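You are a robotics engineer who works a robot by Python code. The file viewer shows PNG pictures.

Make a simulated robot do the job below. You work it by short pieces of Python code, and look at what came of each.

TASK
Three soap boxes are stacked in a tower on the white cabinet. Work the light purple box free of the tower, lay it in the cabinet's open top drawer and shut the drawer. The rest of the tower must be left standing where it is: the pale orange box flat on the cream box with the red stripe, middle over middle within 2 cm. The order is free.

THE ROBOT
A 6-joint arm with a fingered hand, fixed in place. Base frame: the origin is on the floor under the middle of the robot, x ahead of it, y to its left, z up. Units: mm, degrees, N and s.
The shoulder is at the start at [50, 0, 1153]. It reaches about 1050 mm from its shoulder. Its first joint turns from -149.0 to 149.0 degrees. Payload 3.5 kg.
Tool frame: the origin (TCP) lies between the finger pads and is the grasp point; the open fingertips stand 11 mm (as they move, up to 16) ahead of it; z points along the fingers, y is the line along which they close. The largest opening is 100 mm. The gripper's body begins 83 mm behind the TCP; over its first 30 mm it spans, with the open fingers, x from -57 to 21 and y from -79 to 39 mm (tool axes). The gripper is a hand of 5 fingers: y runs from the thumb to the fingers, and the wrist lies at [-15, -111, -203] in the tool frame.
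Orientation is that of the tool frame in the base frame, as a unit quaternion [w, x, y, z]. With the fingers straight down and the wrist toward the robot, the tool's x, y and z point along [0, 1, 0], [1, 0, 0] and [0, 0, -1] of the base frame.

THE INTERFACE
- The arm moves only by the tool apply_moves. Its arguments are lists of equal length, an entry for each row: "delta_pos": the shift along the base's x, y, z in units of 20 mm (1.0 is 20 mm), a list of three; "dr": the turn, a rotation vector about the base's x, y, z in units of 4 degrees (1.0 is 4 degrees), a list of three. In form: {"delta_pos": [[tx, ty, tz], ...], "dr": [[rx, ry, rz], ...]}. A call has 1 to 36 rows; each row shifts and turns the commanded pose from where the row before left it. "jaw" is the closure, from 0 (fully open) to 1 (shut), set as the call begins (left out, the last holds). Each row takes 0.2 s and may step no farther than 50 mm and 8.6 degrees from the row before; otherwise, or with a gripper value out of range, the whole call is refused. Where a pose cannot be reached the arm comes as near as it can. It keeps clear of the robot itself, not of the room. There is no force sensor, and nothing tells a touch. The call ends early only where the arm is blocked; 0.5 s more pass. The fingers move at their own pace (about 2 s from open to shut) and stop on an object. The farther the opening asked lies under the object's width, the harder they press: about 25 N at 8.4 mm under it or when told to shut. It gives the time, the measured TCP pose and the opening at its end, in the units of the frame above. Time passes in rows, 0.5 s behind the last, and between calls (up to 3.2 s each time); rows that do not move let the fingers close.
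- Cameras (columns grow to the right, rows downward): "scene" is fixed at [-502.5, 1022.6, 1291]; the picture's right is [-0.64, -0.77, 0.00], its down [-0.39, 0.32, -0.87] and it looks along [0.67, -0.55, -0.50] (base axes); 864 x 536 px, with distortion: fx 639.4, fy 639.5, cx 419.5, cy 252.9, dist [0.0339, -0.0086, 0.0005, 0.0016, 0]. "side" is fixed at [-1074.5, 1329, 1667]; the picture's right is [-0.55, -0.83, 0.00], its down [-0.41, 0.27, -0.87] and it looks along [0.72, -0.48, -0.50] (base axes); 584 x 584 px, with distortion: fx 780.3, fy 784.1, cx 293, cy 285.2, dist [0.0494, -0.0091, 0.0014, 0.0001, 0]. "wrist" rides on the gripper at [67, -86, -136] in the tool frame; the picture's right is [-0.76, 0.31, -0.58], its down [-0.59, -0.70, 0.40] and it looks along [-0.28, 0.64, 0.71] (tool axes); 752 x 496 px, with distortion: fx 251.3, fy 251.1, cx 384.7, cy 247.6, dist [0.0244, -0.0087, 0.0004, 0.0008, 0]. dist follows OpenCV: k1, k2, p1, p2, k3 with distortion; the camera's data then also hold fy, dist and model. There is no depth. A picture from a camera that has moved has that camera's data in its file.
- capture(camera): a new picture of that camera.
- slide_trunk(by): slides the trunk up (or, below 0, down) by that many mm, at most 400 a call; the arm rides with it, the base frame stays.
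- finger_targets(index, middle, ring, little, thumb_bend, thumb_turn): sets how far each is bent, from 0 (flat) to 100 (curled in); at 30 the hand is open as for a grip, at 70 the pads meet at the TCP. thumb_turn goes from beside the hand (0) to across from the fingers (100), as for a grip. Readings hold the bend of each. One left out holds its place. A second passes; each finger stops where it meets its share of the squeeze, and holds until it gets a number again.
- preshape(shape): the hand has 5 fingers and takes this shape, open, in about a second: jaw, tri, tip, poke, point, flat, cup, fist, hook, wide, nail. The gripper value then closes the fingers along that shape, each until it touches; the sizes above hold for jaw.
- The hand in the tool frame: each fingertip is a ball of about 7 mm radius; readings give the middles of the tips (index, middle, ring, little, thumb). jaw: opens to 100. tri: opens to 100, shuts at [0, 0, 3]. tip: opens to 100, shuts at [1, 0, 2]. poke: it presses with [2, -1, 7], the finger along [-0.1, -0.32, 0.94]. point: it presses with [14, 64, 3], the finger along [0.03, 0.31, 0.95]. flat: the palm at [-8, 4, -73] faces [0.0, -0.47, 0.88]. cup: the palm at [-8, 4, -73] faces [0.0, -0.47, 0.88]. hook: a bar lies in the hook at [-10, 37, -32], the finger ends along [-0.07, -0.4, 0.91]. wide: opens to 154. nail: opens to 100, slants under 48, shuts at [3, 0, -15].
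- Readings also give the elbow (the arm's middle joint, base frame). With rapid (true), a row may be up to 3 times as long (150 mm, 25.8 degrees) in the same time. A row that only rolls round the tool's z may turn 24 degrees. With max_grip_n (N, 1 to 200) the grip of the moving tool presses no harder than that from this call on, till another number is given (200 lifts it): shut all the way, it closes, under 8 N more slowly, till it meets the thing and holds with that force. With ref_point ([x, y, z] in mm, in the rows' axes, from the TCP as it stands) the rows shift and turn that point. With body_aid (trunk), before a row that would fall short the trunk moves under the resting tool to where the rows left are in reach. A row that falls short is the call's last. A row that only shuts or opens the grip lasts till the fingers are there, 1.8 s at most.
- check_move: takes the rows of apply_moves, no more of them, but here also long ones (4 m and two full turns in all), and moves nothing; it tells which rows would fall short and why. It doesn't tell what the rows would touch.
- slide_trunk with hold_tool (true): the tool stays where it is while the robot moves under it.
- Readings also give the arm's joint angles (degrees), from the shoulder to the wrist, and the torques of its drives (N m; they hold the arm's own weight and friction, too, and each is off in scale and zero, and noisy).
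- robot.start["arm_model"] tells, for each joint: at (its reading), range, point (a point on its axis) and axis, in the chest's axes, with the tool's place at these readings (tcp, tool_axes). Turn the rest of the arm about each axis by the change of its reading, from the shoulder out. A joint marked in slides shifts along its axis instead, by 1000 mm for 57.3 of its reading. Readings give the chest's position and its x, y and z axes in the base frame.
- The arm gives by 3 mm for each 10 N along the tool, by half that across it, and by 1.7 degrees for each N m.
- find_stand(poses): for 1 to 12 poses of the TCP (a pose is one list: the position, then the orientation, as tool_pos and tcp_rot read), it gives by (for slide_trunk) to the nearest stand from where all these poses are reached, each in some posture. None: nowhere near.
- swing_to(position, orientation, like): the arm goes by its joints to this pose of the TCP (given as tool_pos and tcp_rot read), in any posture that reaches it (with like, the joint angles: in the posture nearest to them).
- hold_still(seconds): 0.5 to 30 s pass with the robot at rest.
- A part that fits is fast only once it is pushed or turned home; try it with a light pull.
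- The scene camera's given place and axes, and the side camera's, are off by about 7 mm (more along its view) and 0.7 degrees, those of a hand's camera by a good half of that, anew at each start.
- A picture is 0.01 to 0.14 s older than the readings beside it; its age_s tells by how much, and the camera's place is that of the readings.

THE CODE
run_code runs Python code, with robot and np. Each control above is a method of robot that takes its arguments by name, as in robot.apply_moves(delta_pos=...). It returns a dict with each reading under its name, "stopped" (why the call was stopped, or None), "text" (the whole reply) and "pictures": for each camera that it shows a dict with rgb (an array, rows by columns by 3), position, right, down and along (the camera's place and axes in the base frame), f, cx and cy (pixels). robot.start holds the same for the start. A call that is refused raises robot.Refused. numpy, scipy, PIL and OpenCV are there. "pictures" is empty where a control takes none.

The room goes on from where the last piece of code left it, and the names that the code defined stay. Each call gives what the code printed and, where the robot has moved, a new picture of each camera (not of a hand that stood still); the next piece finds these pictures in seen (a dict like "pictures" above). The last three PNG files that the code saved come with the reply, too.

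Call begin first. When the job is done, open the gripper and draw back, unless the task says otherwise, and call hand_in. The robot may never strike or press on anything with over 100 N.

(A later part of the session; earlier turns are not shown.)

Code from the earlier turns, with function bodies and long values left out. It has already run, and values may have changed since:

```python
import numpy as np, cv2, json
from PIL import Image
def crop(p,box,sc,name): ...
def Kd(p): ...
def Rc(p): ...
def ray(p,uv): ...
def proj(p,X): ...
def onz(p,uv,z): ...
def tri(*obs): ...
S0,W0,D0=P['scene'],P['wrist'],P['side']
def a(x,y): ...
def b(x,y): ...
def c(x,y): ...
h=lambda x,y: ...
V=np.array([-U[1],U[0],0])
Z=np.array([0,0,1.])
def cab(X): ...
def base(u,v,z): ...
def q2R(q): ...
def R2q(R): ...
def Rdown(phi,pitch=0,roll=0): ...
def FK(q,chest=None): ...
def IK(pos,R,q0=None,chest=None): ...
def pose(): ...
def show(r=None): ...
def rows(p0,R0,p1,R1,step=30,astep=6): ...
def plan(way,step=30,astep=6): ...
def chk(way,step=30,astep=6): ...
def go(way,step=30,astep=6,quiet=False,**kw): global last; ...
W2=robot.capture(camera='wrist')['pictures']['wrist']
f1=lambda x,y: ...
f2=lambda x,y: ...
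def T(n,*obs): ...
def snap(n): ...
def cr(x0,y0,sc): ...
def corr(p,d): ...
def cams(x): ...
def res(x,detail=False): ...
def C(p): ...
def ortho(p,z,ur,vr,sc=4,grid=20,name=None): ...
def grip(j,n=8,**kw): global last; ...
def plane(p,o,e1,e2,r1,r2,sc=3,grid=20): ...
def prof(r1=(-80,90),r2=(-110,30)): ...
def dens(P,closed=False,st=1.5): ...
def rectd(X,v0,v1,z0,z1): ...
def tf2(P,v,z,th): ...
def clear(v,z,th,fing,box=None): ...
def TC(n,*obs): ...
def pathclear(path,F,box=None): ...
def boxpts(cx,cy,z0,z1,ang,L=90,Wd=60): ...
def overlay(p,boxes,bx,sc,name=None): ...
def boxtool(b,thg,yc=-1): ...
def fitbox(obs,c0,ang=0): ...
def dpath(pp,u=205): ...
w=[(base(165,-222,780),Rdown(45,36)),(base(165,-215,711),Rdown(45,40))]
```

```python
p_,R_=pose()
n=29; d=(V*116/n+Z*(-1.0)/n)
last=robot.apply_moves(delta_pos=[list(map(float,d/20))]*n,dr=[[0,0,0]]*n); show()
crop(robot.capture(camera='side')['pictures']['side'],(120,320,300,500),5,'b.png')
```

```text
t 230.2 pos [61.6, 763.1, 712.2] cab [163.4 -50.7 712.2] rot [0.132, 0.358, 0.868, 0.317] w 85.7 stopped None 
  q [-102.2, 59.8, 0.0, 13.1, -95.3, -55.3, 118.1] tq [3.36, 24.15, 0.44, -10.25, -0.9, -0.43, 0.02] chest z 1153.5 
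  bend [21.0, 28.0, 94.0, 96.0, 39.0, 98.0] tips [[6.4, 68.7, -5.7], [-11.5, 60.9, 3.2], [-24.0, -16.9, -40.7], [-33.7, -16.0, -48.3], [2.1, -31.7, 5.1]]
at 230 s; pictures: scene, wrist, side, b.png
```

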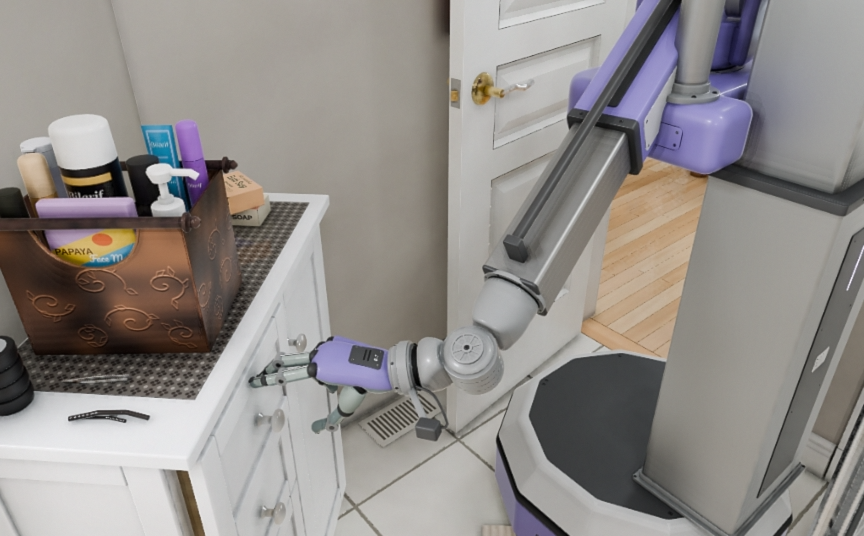

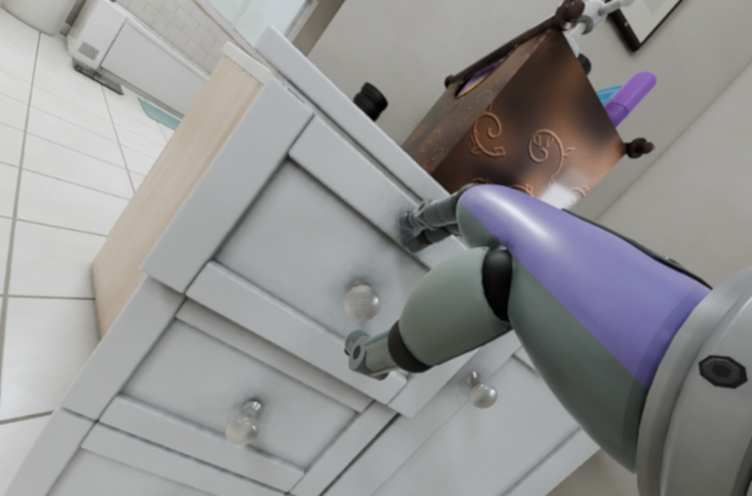

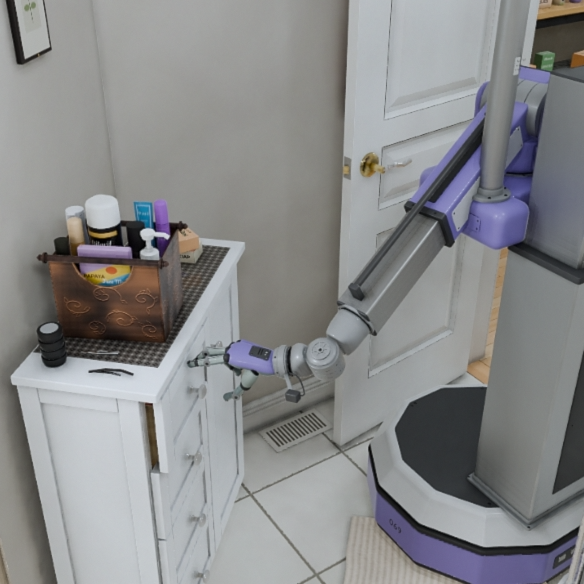

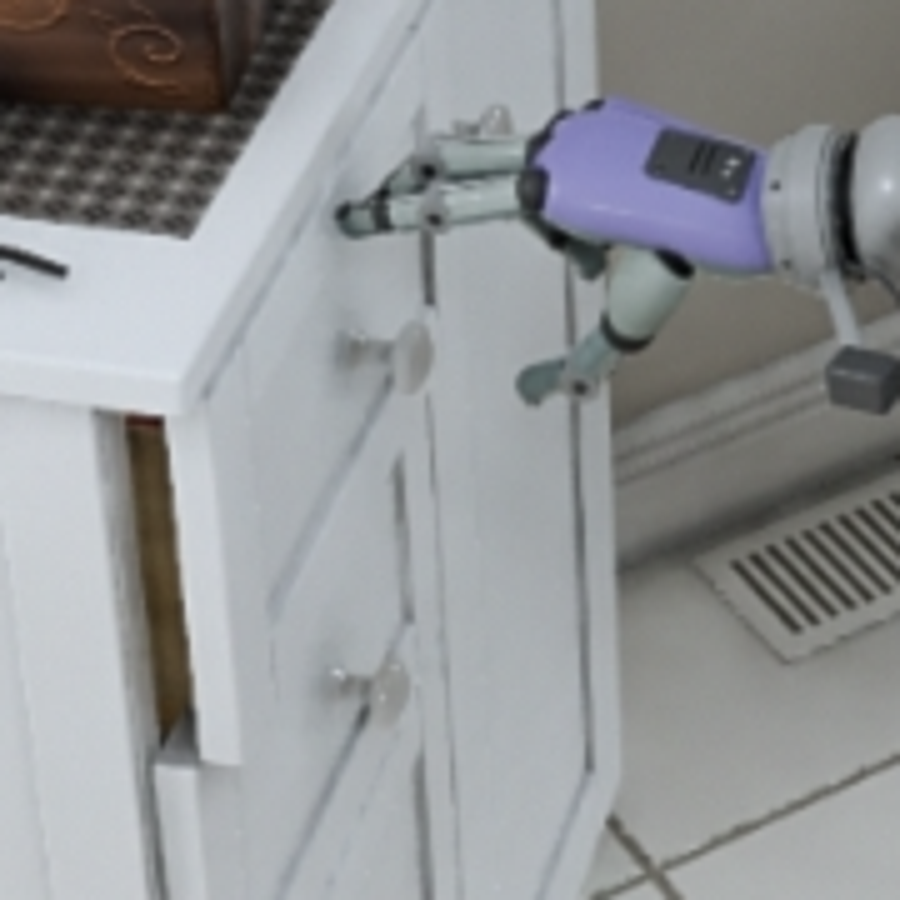

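```python
def stepv(mm):
    global last
    last=robot.apply_moves(delta_pos=[list(map(float,V*mm/2/20))]*2,dr=[[0,0,0]]*2)
    print(cab(last['tool_pos']),last['joint torques'],last['bend'][:2],last['stopped']); return last
for mm in [5,5,3,2,2,2,2,2]:
    r=stepv(mm)
    if r['stopped'] or r['joint torques'][0]>6.5: break
crop(robot.capture(camera='side')['pictures']['side'],(120,370,240,500),8,'b.png')
```

```text
[164.  -45.9 712.2] [3.54, 24.23, 0.79, -10.48, -0.86, -0.43, 0.11] [21.0, 28.0] None
[162.9 -40.1 711.2] [3.16, 22.67, 0.55, -9.99, -0.77, -0.28, 0.02] [21.0, 28.0] None
[161.5 -39.3 713.1] [3.09, 23.21, 0.58, -8.33, -1.03, -0.23, 0.16] [21.0, 28.0] None
[163.6 -35.3 711.4] [2.69, 25.19, 0.77, -9.94, -0.86, -0.26, 0.07] [20.0, 28.0] None
[162.9 -33.7 711. ] [4.31, 22.6, 0.37, -11.06, -0.62, -0.63, 0.1] [19.0, 28.0] None
[161.9 -31.1 712.5] [4.53, 23.36, 0.78, -10.15, -0.64, -0.74, 0.17] [21.0, 28.0] None
[162.2 -29.7 712.9] [4.25, 23.13, 0.74, -10.39, -0.71, -0.67, 0.15] [21.0, 28.0] None
[161.7 -28.3 712.8] [6.87, 23.28, 0.56, -7.64, -0.66, -0.72, 0.16] [21.0, 29.0] None
at 237 s; pictures: scene, wrist, side, b.png
```

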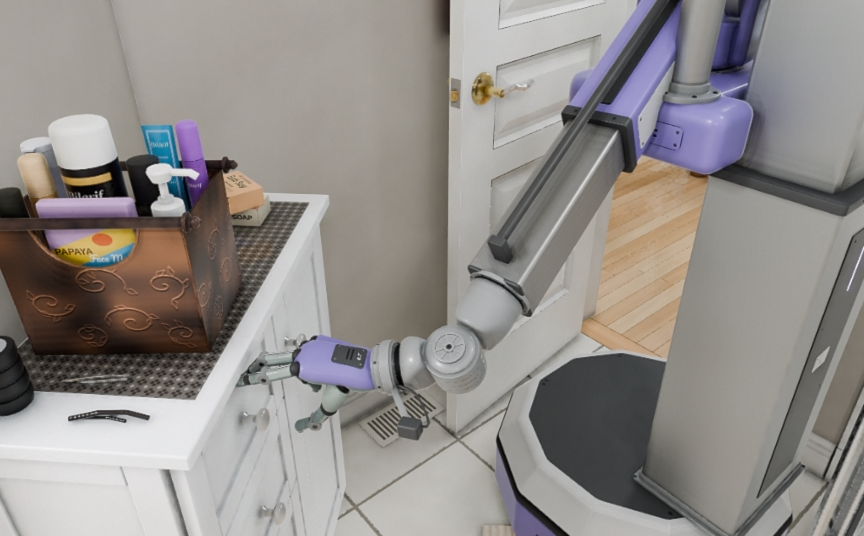

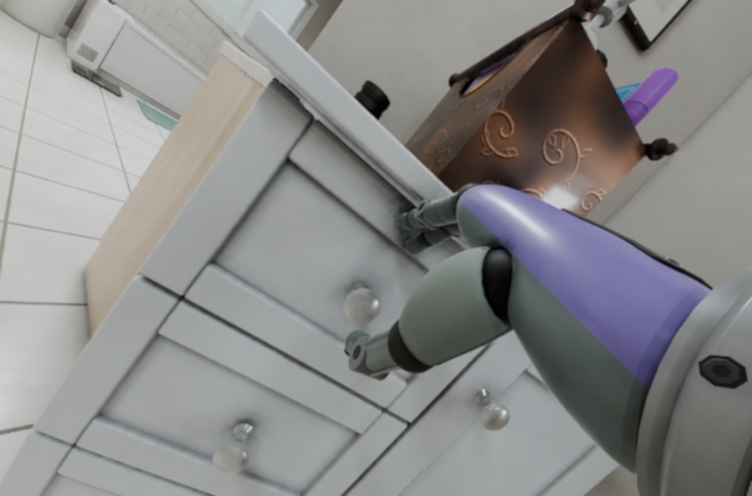

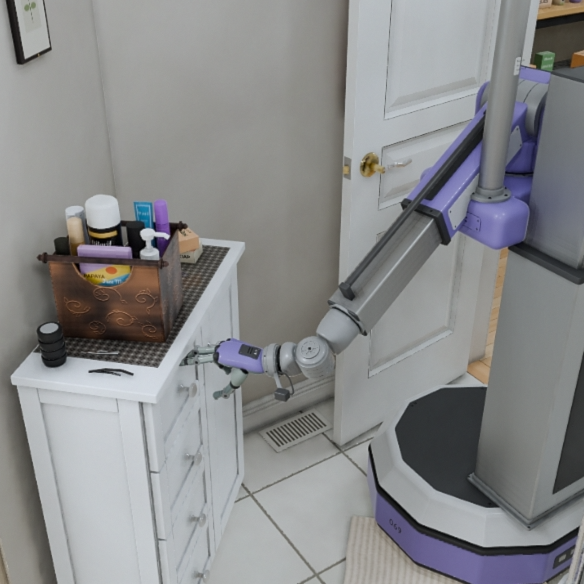

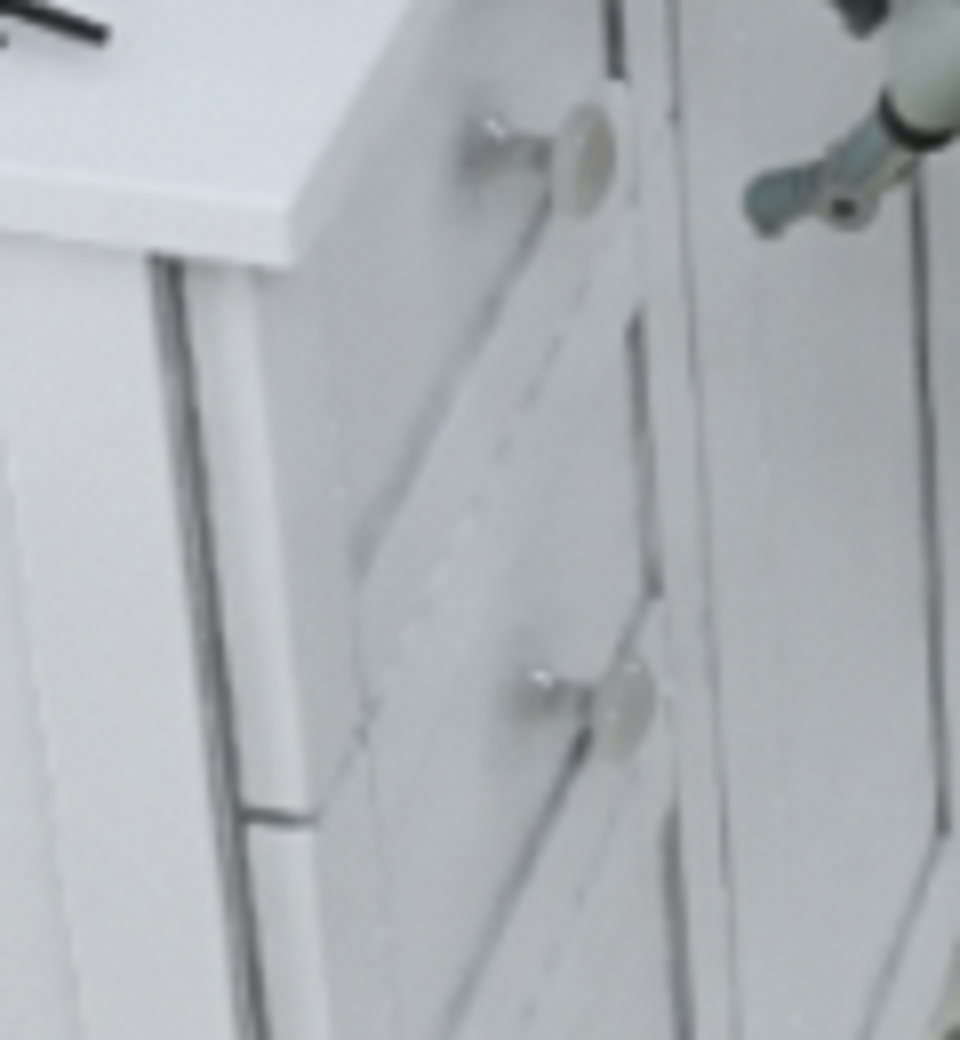

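```python
go([(base(163,-70,712),Rdown(45,40))],step=8,quiet=True)
w=[(base(165,-190,760),Rdown(45,33)),(base(190,-200,930),Rdown(45,8))]
chk(w); go(w)
last=robot.preshape(shape='jaw'); grip(0.0,n=4)
last=robot.hold_still(seconds=3)
Sf=robot.capture(camera='scene')['pictures']['scene']; Df=robot.capture(camera='side')['pictures']['side']
bx=(0,100,340,470)
Image.fromarray(np.hstack([overlay(S0,[],bx,2),overlay(Sf,[],bx,2)])).save('a.png')
crop(Df,(120,370,240,500),8,'b.png')
overlay(Sf,[boxpts(441.3,650.8,832,863.5,0),boxpts(441.3,650.8,800.5,832,45)],(200,150,300,240),10,'c.png');
```

```text
11 rows: every row is in reach
fingertips at the last pose, as now bent (base frame): [[15.0, 690.0, 945.0], [26.0, 676.0, 938.0], [-26.0, 606.0, 969.0], [-20.0, 600.0, 977.0], [-50.0, 619.0, 921.0]]
t 241.5 pos [-27.0, 640.5, 931.1] cab [ 188.5 -199.8  931.1] rot [0.027, 0.383, 0.921, 0.062] w 86.0 stopped None 
  q [-107.2, 86.5, 0.0, 4.4, -42.2, -68.2, 72.1] tq [0.84, 19.02, 0.56, -1.75, -0.62, 0.18, 0.08] chest z 1153.5 
  bend [21.0, 26.0, 94.0, 96.0, 39.0, 98.0] tips [[8.2, 67.8, -5.7], [-11.2, 64.0, 2.0], [-24.0, -16.9, -40.7], [-33.7, -16.0, -48.3], [2.1, -31.7, 5.1]]
t 243.4 pos [-28.0, 639.7, 930.4] cab [ 188.3 -201.1  930.4] rot [0.028, 0.382, 0.921, 0.064] w 100.0 stopped None 
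  q [-107.2, 86.4, 0.0, 4.4, -42.4, -68.2, 72.2] tq [0.72, 19.19, 0.41, -1.93, -0.59, 0.35, 0.07] chest z 1153.5 
  bend [30.0, 30.0, 30.0, 31.0, 28.0, 98.0] tips [[6.8, 55.8, 1.2], [-11.9, 57.4, 3.9], [-28.0, 57.9, 0.2], [-43.6, 53.4, -20.2], [-0.1, -57.9, 2.7]]
at 246 s; pictures: scene, wrist, side, a.png, b.png, c.png
```

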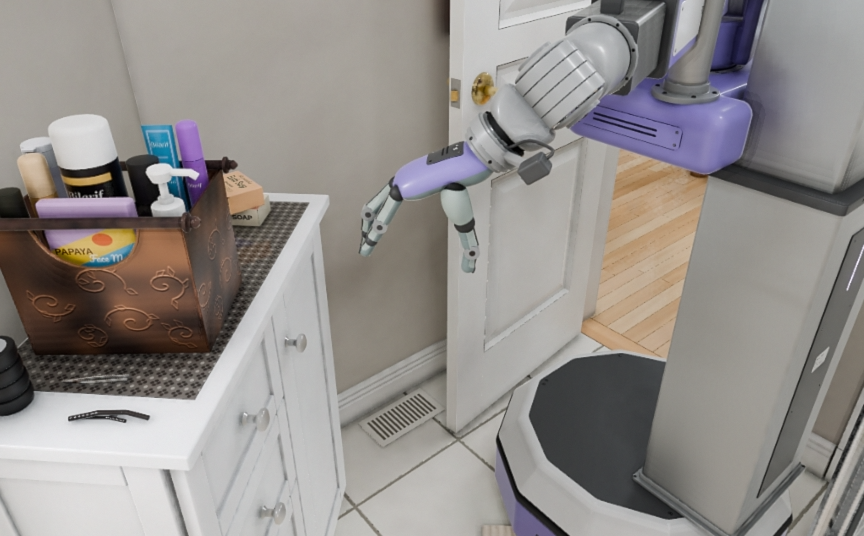

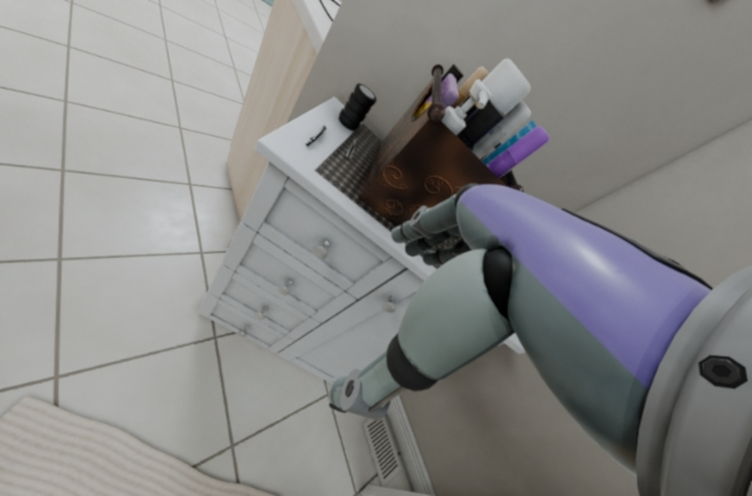

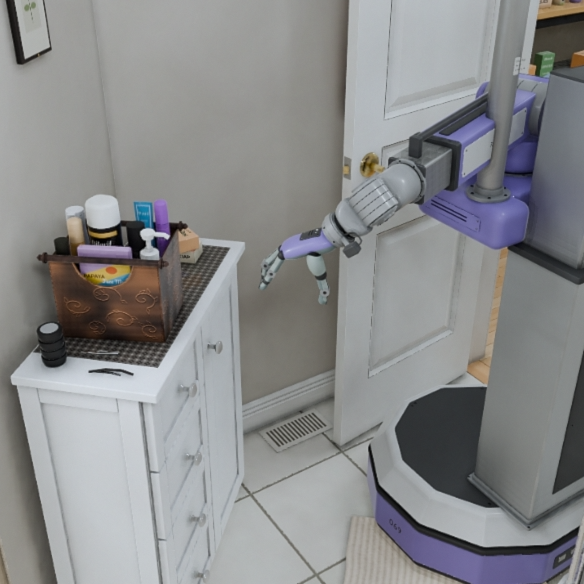

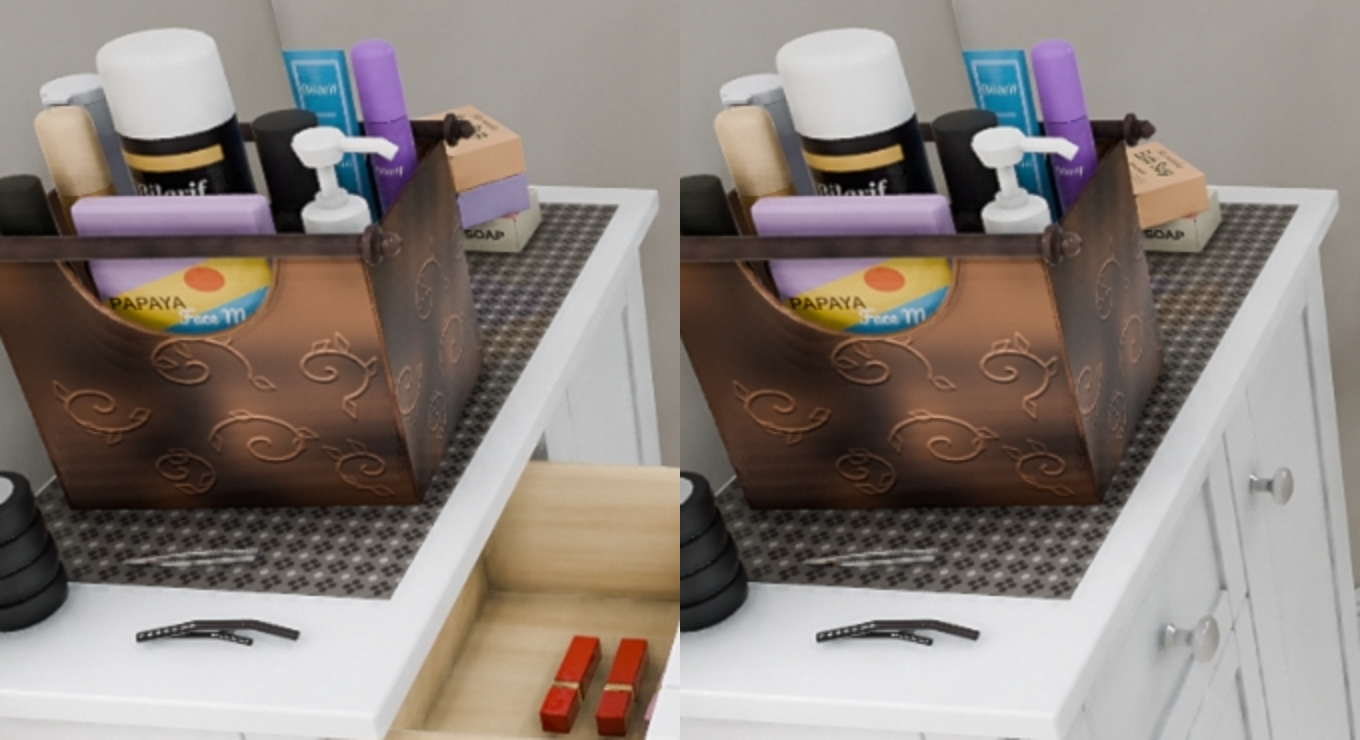

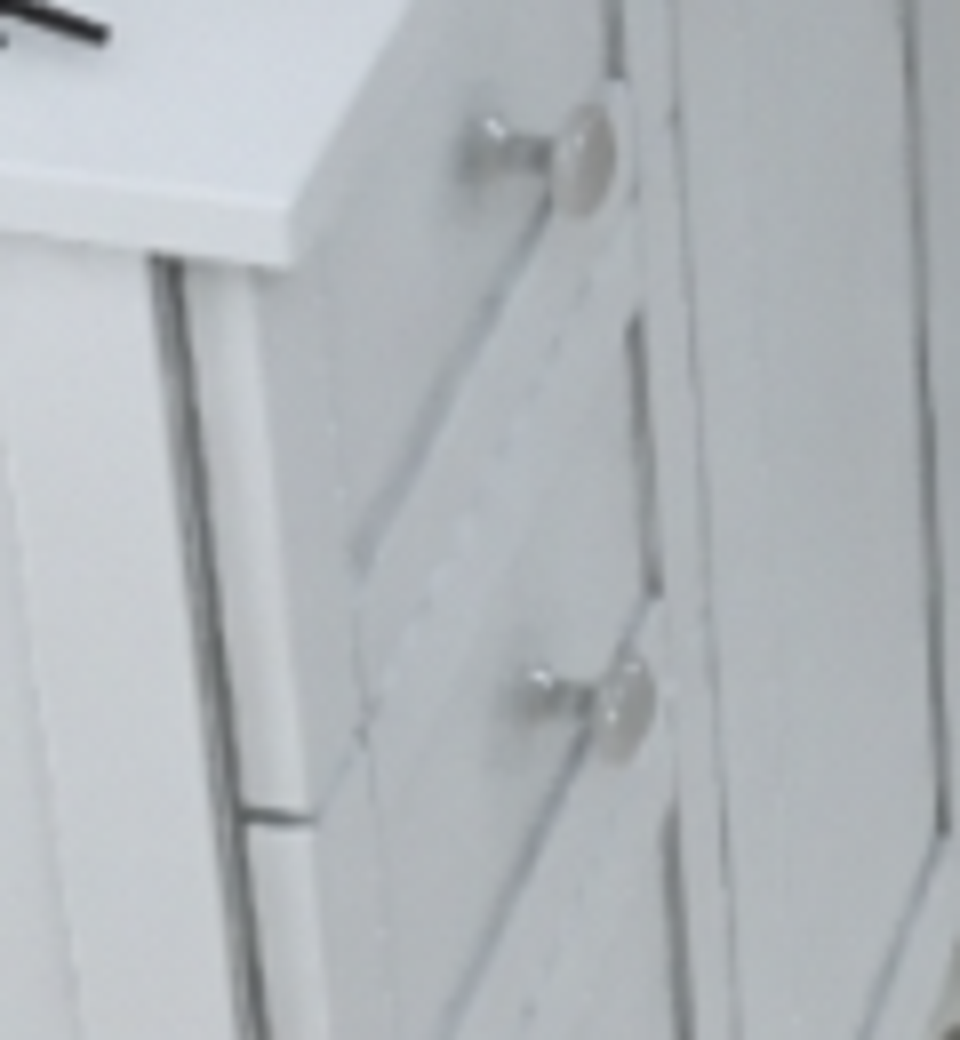

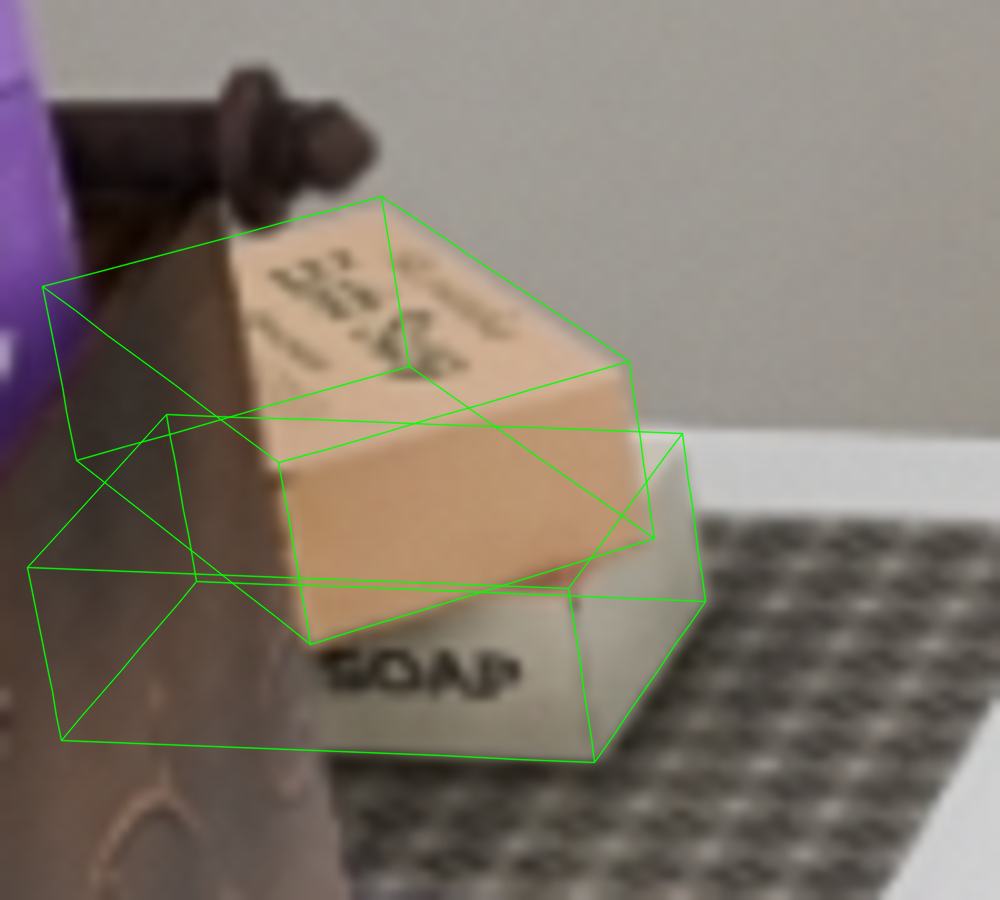

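Request:
hand_in()

```text
Handed in.
```

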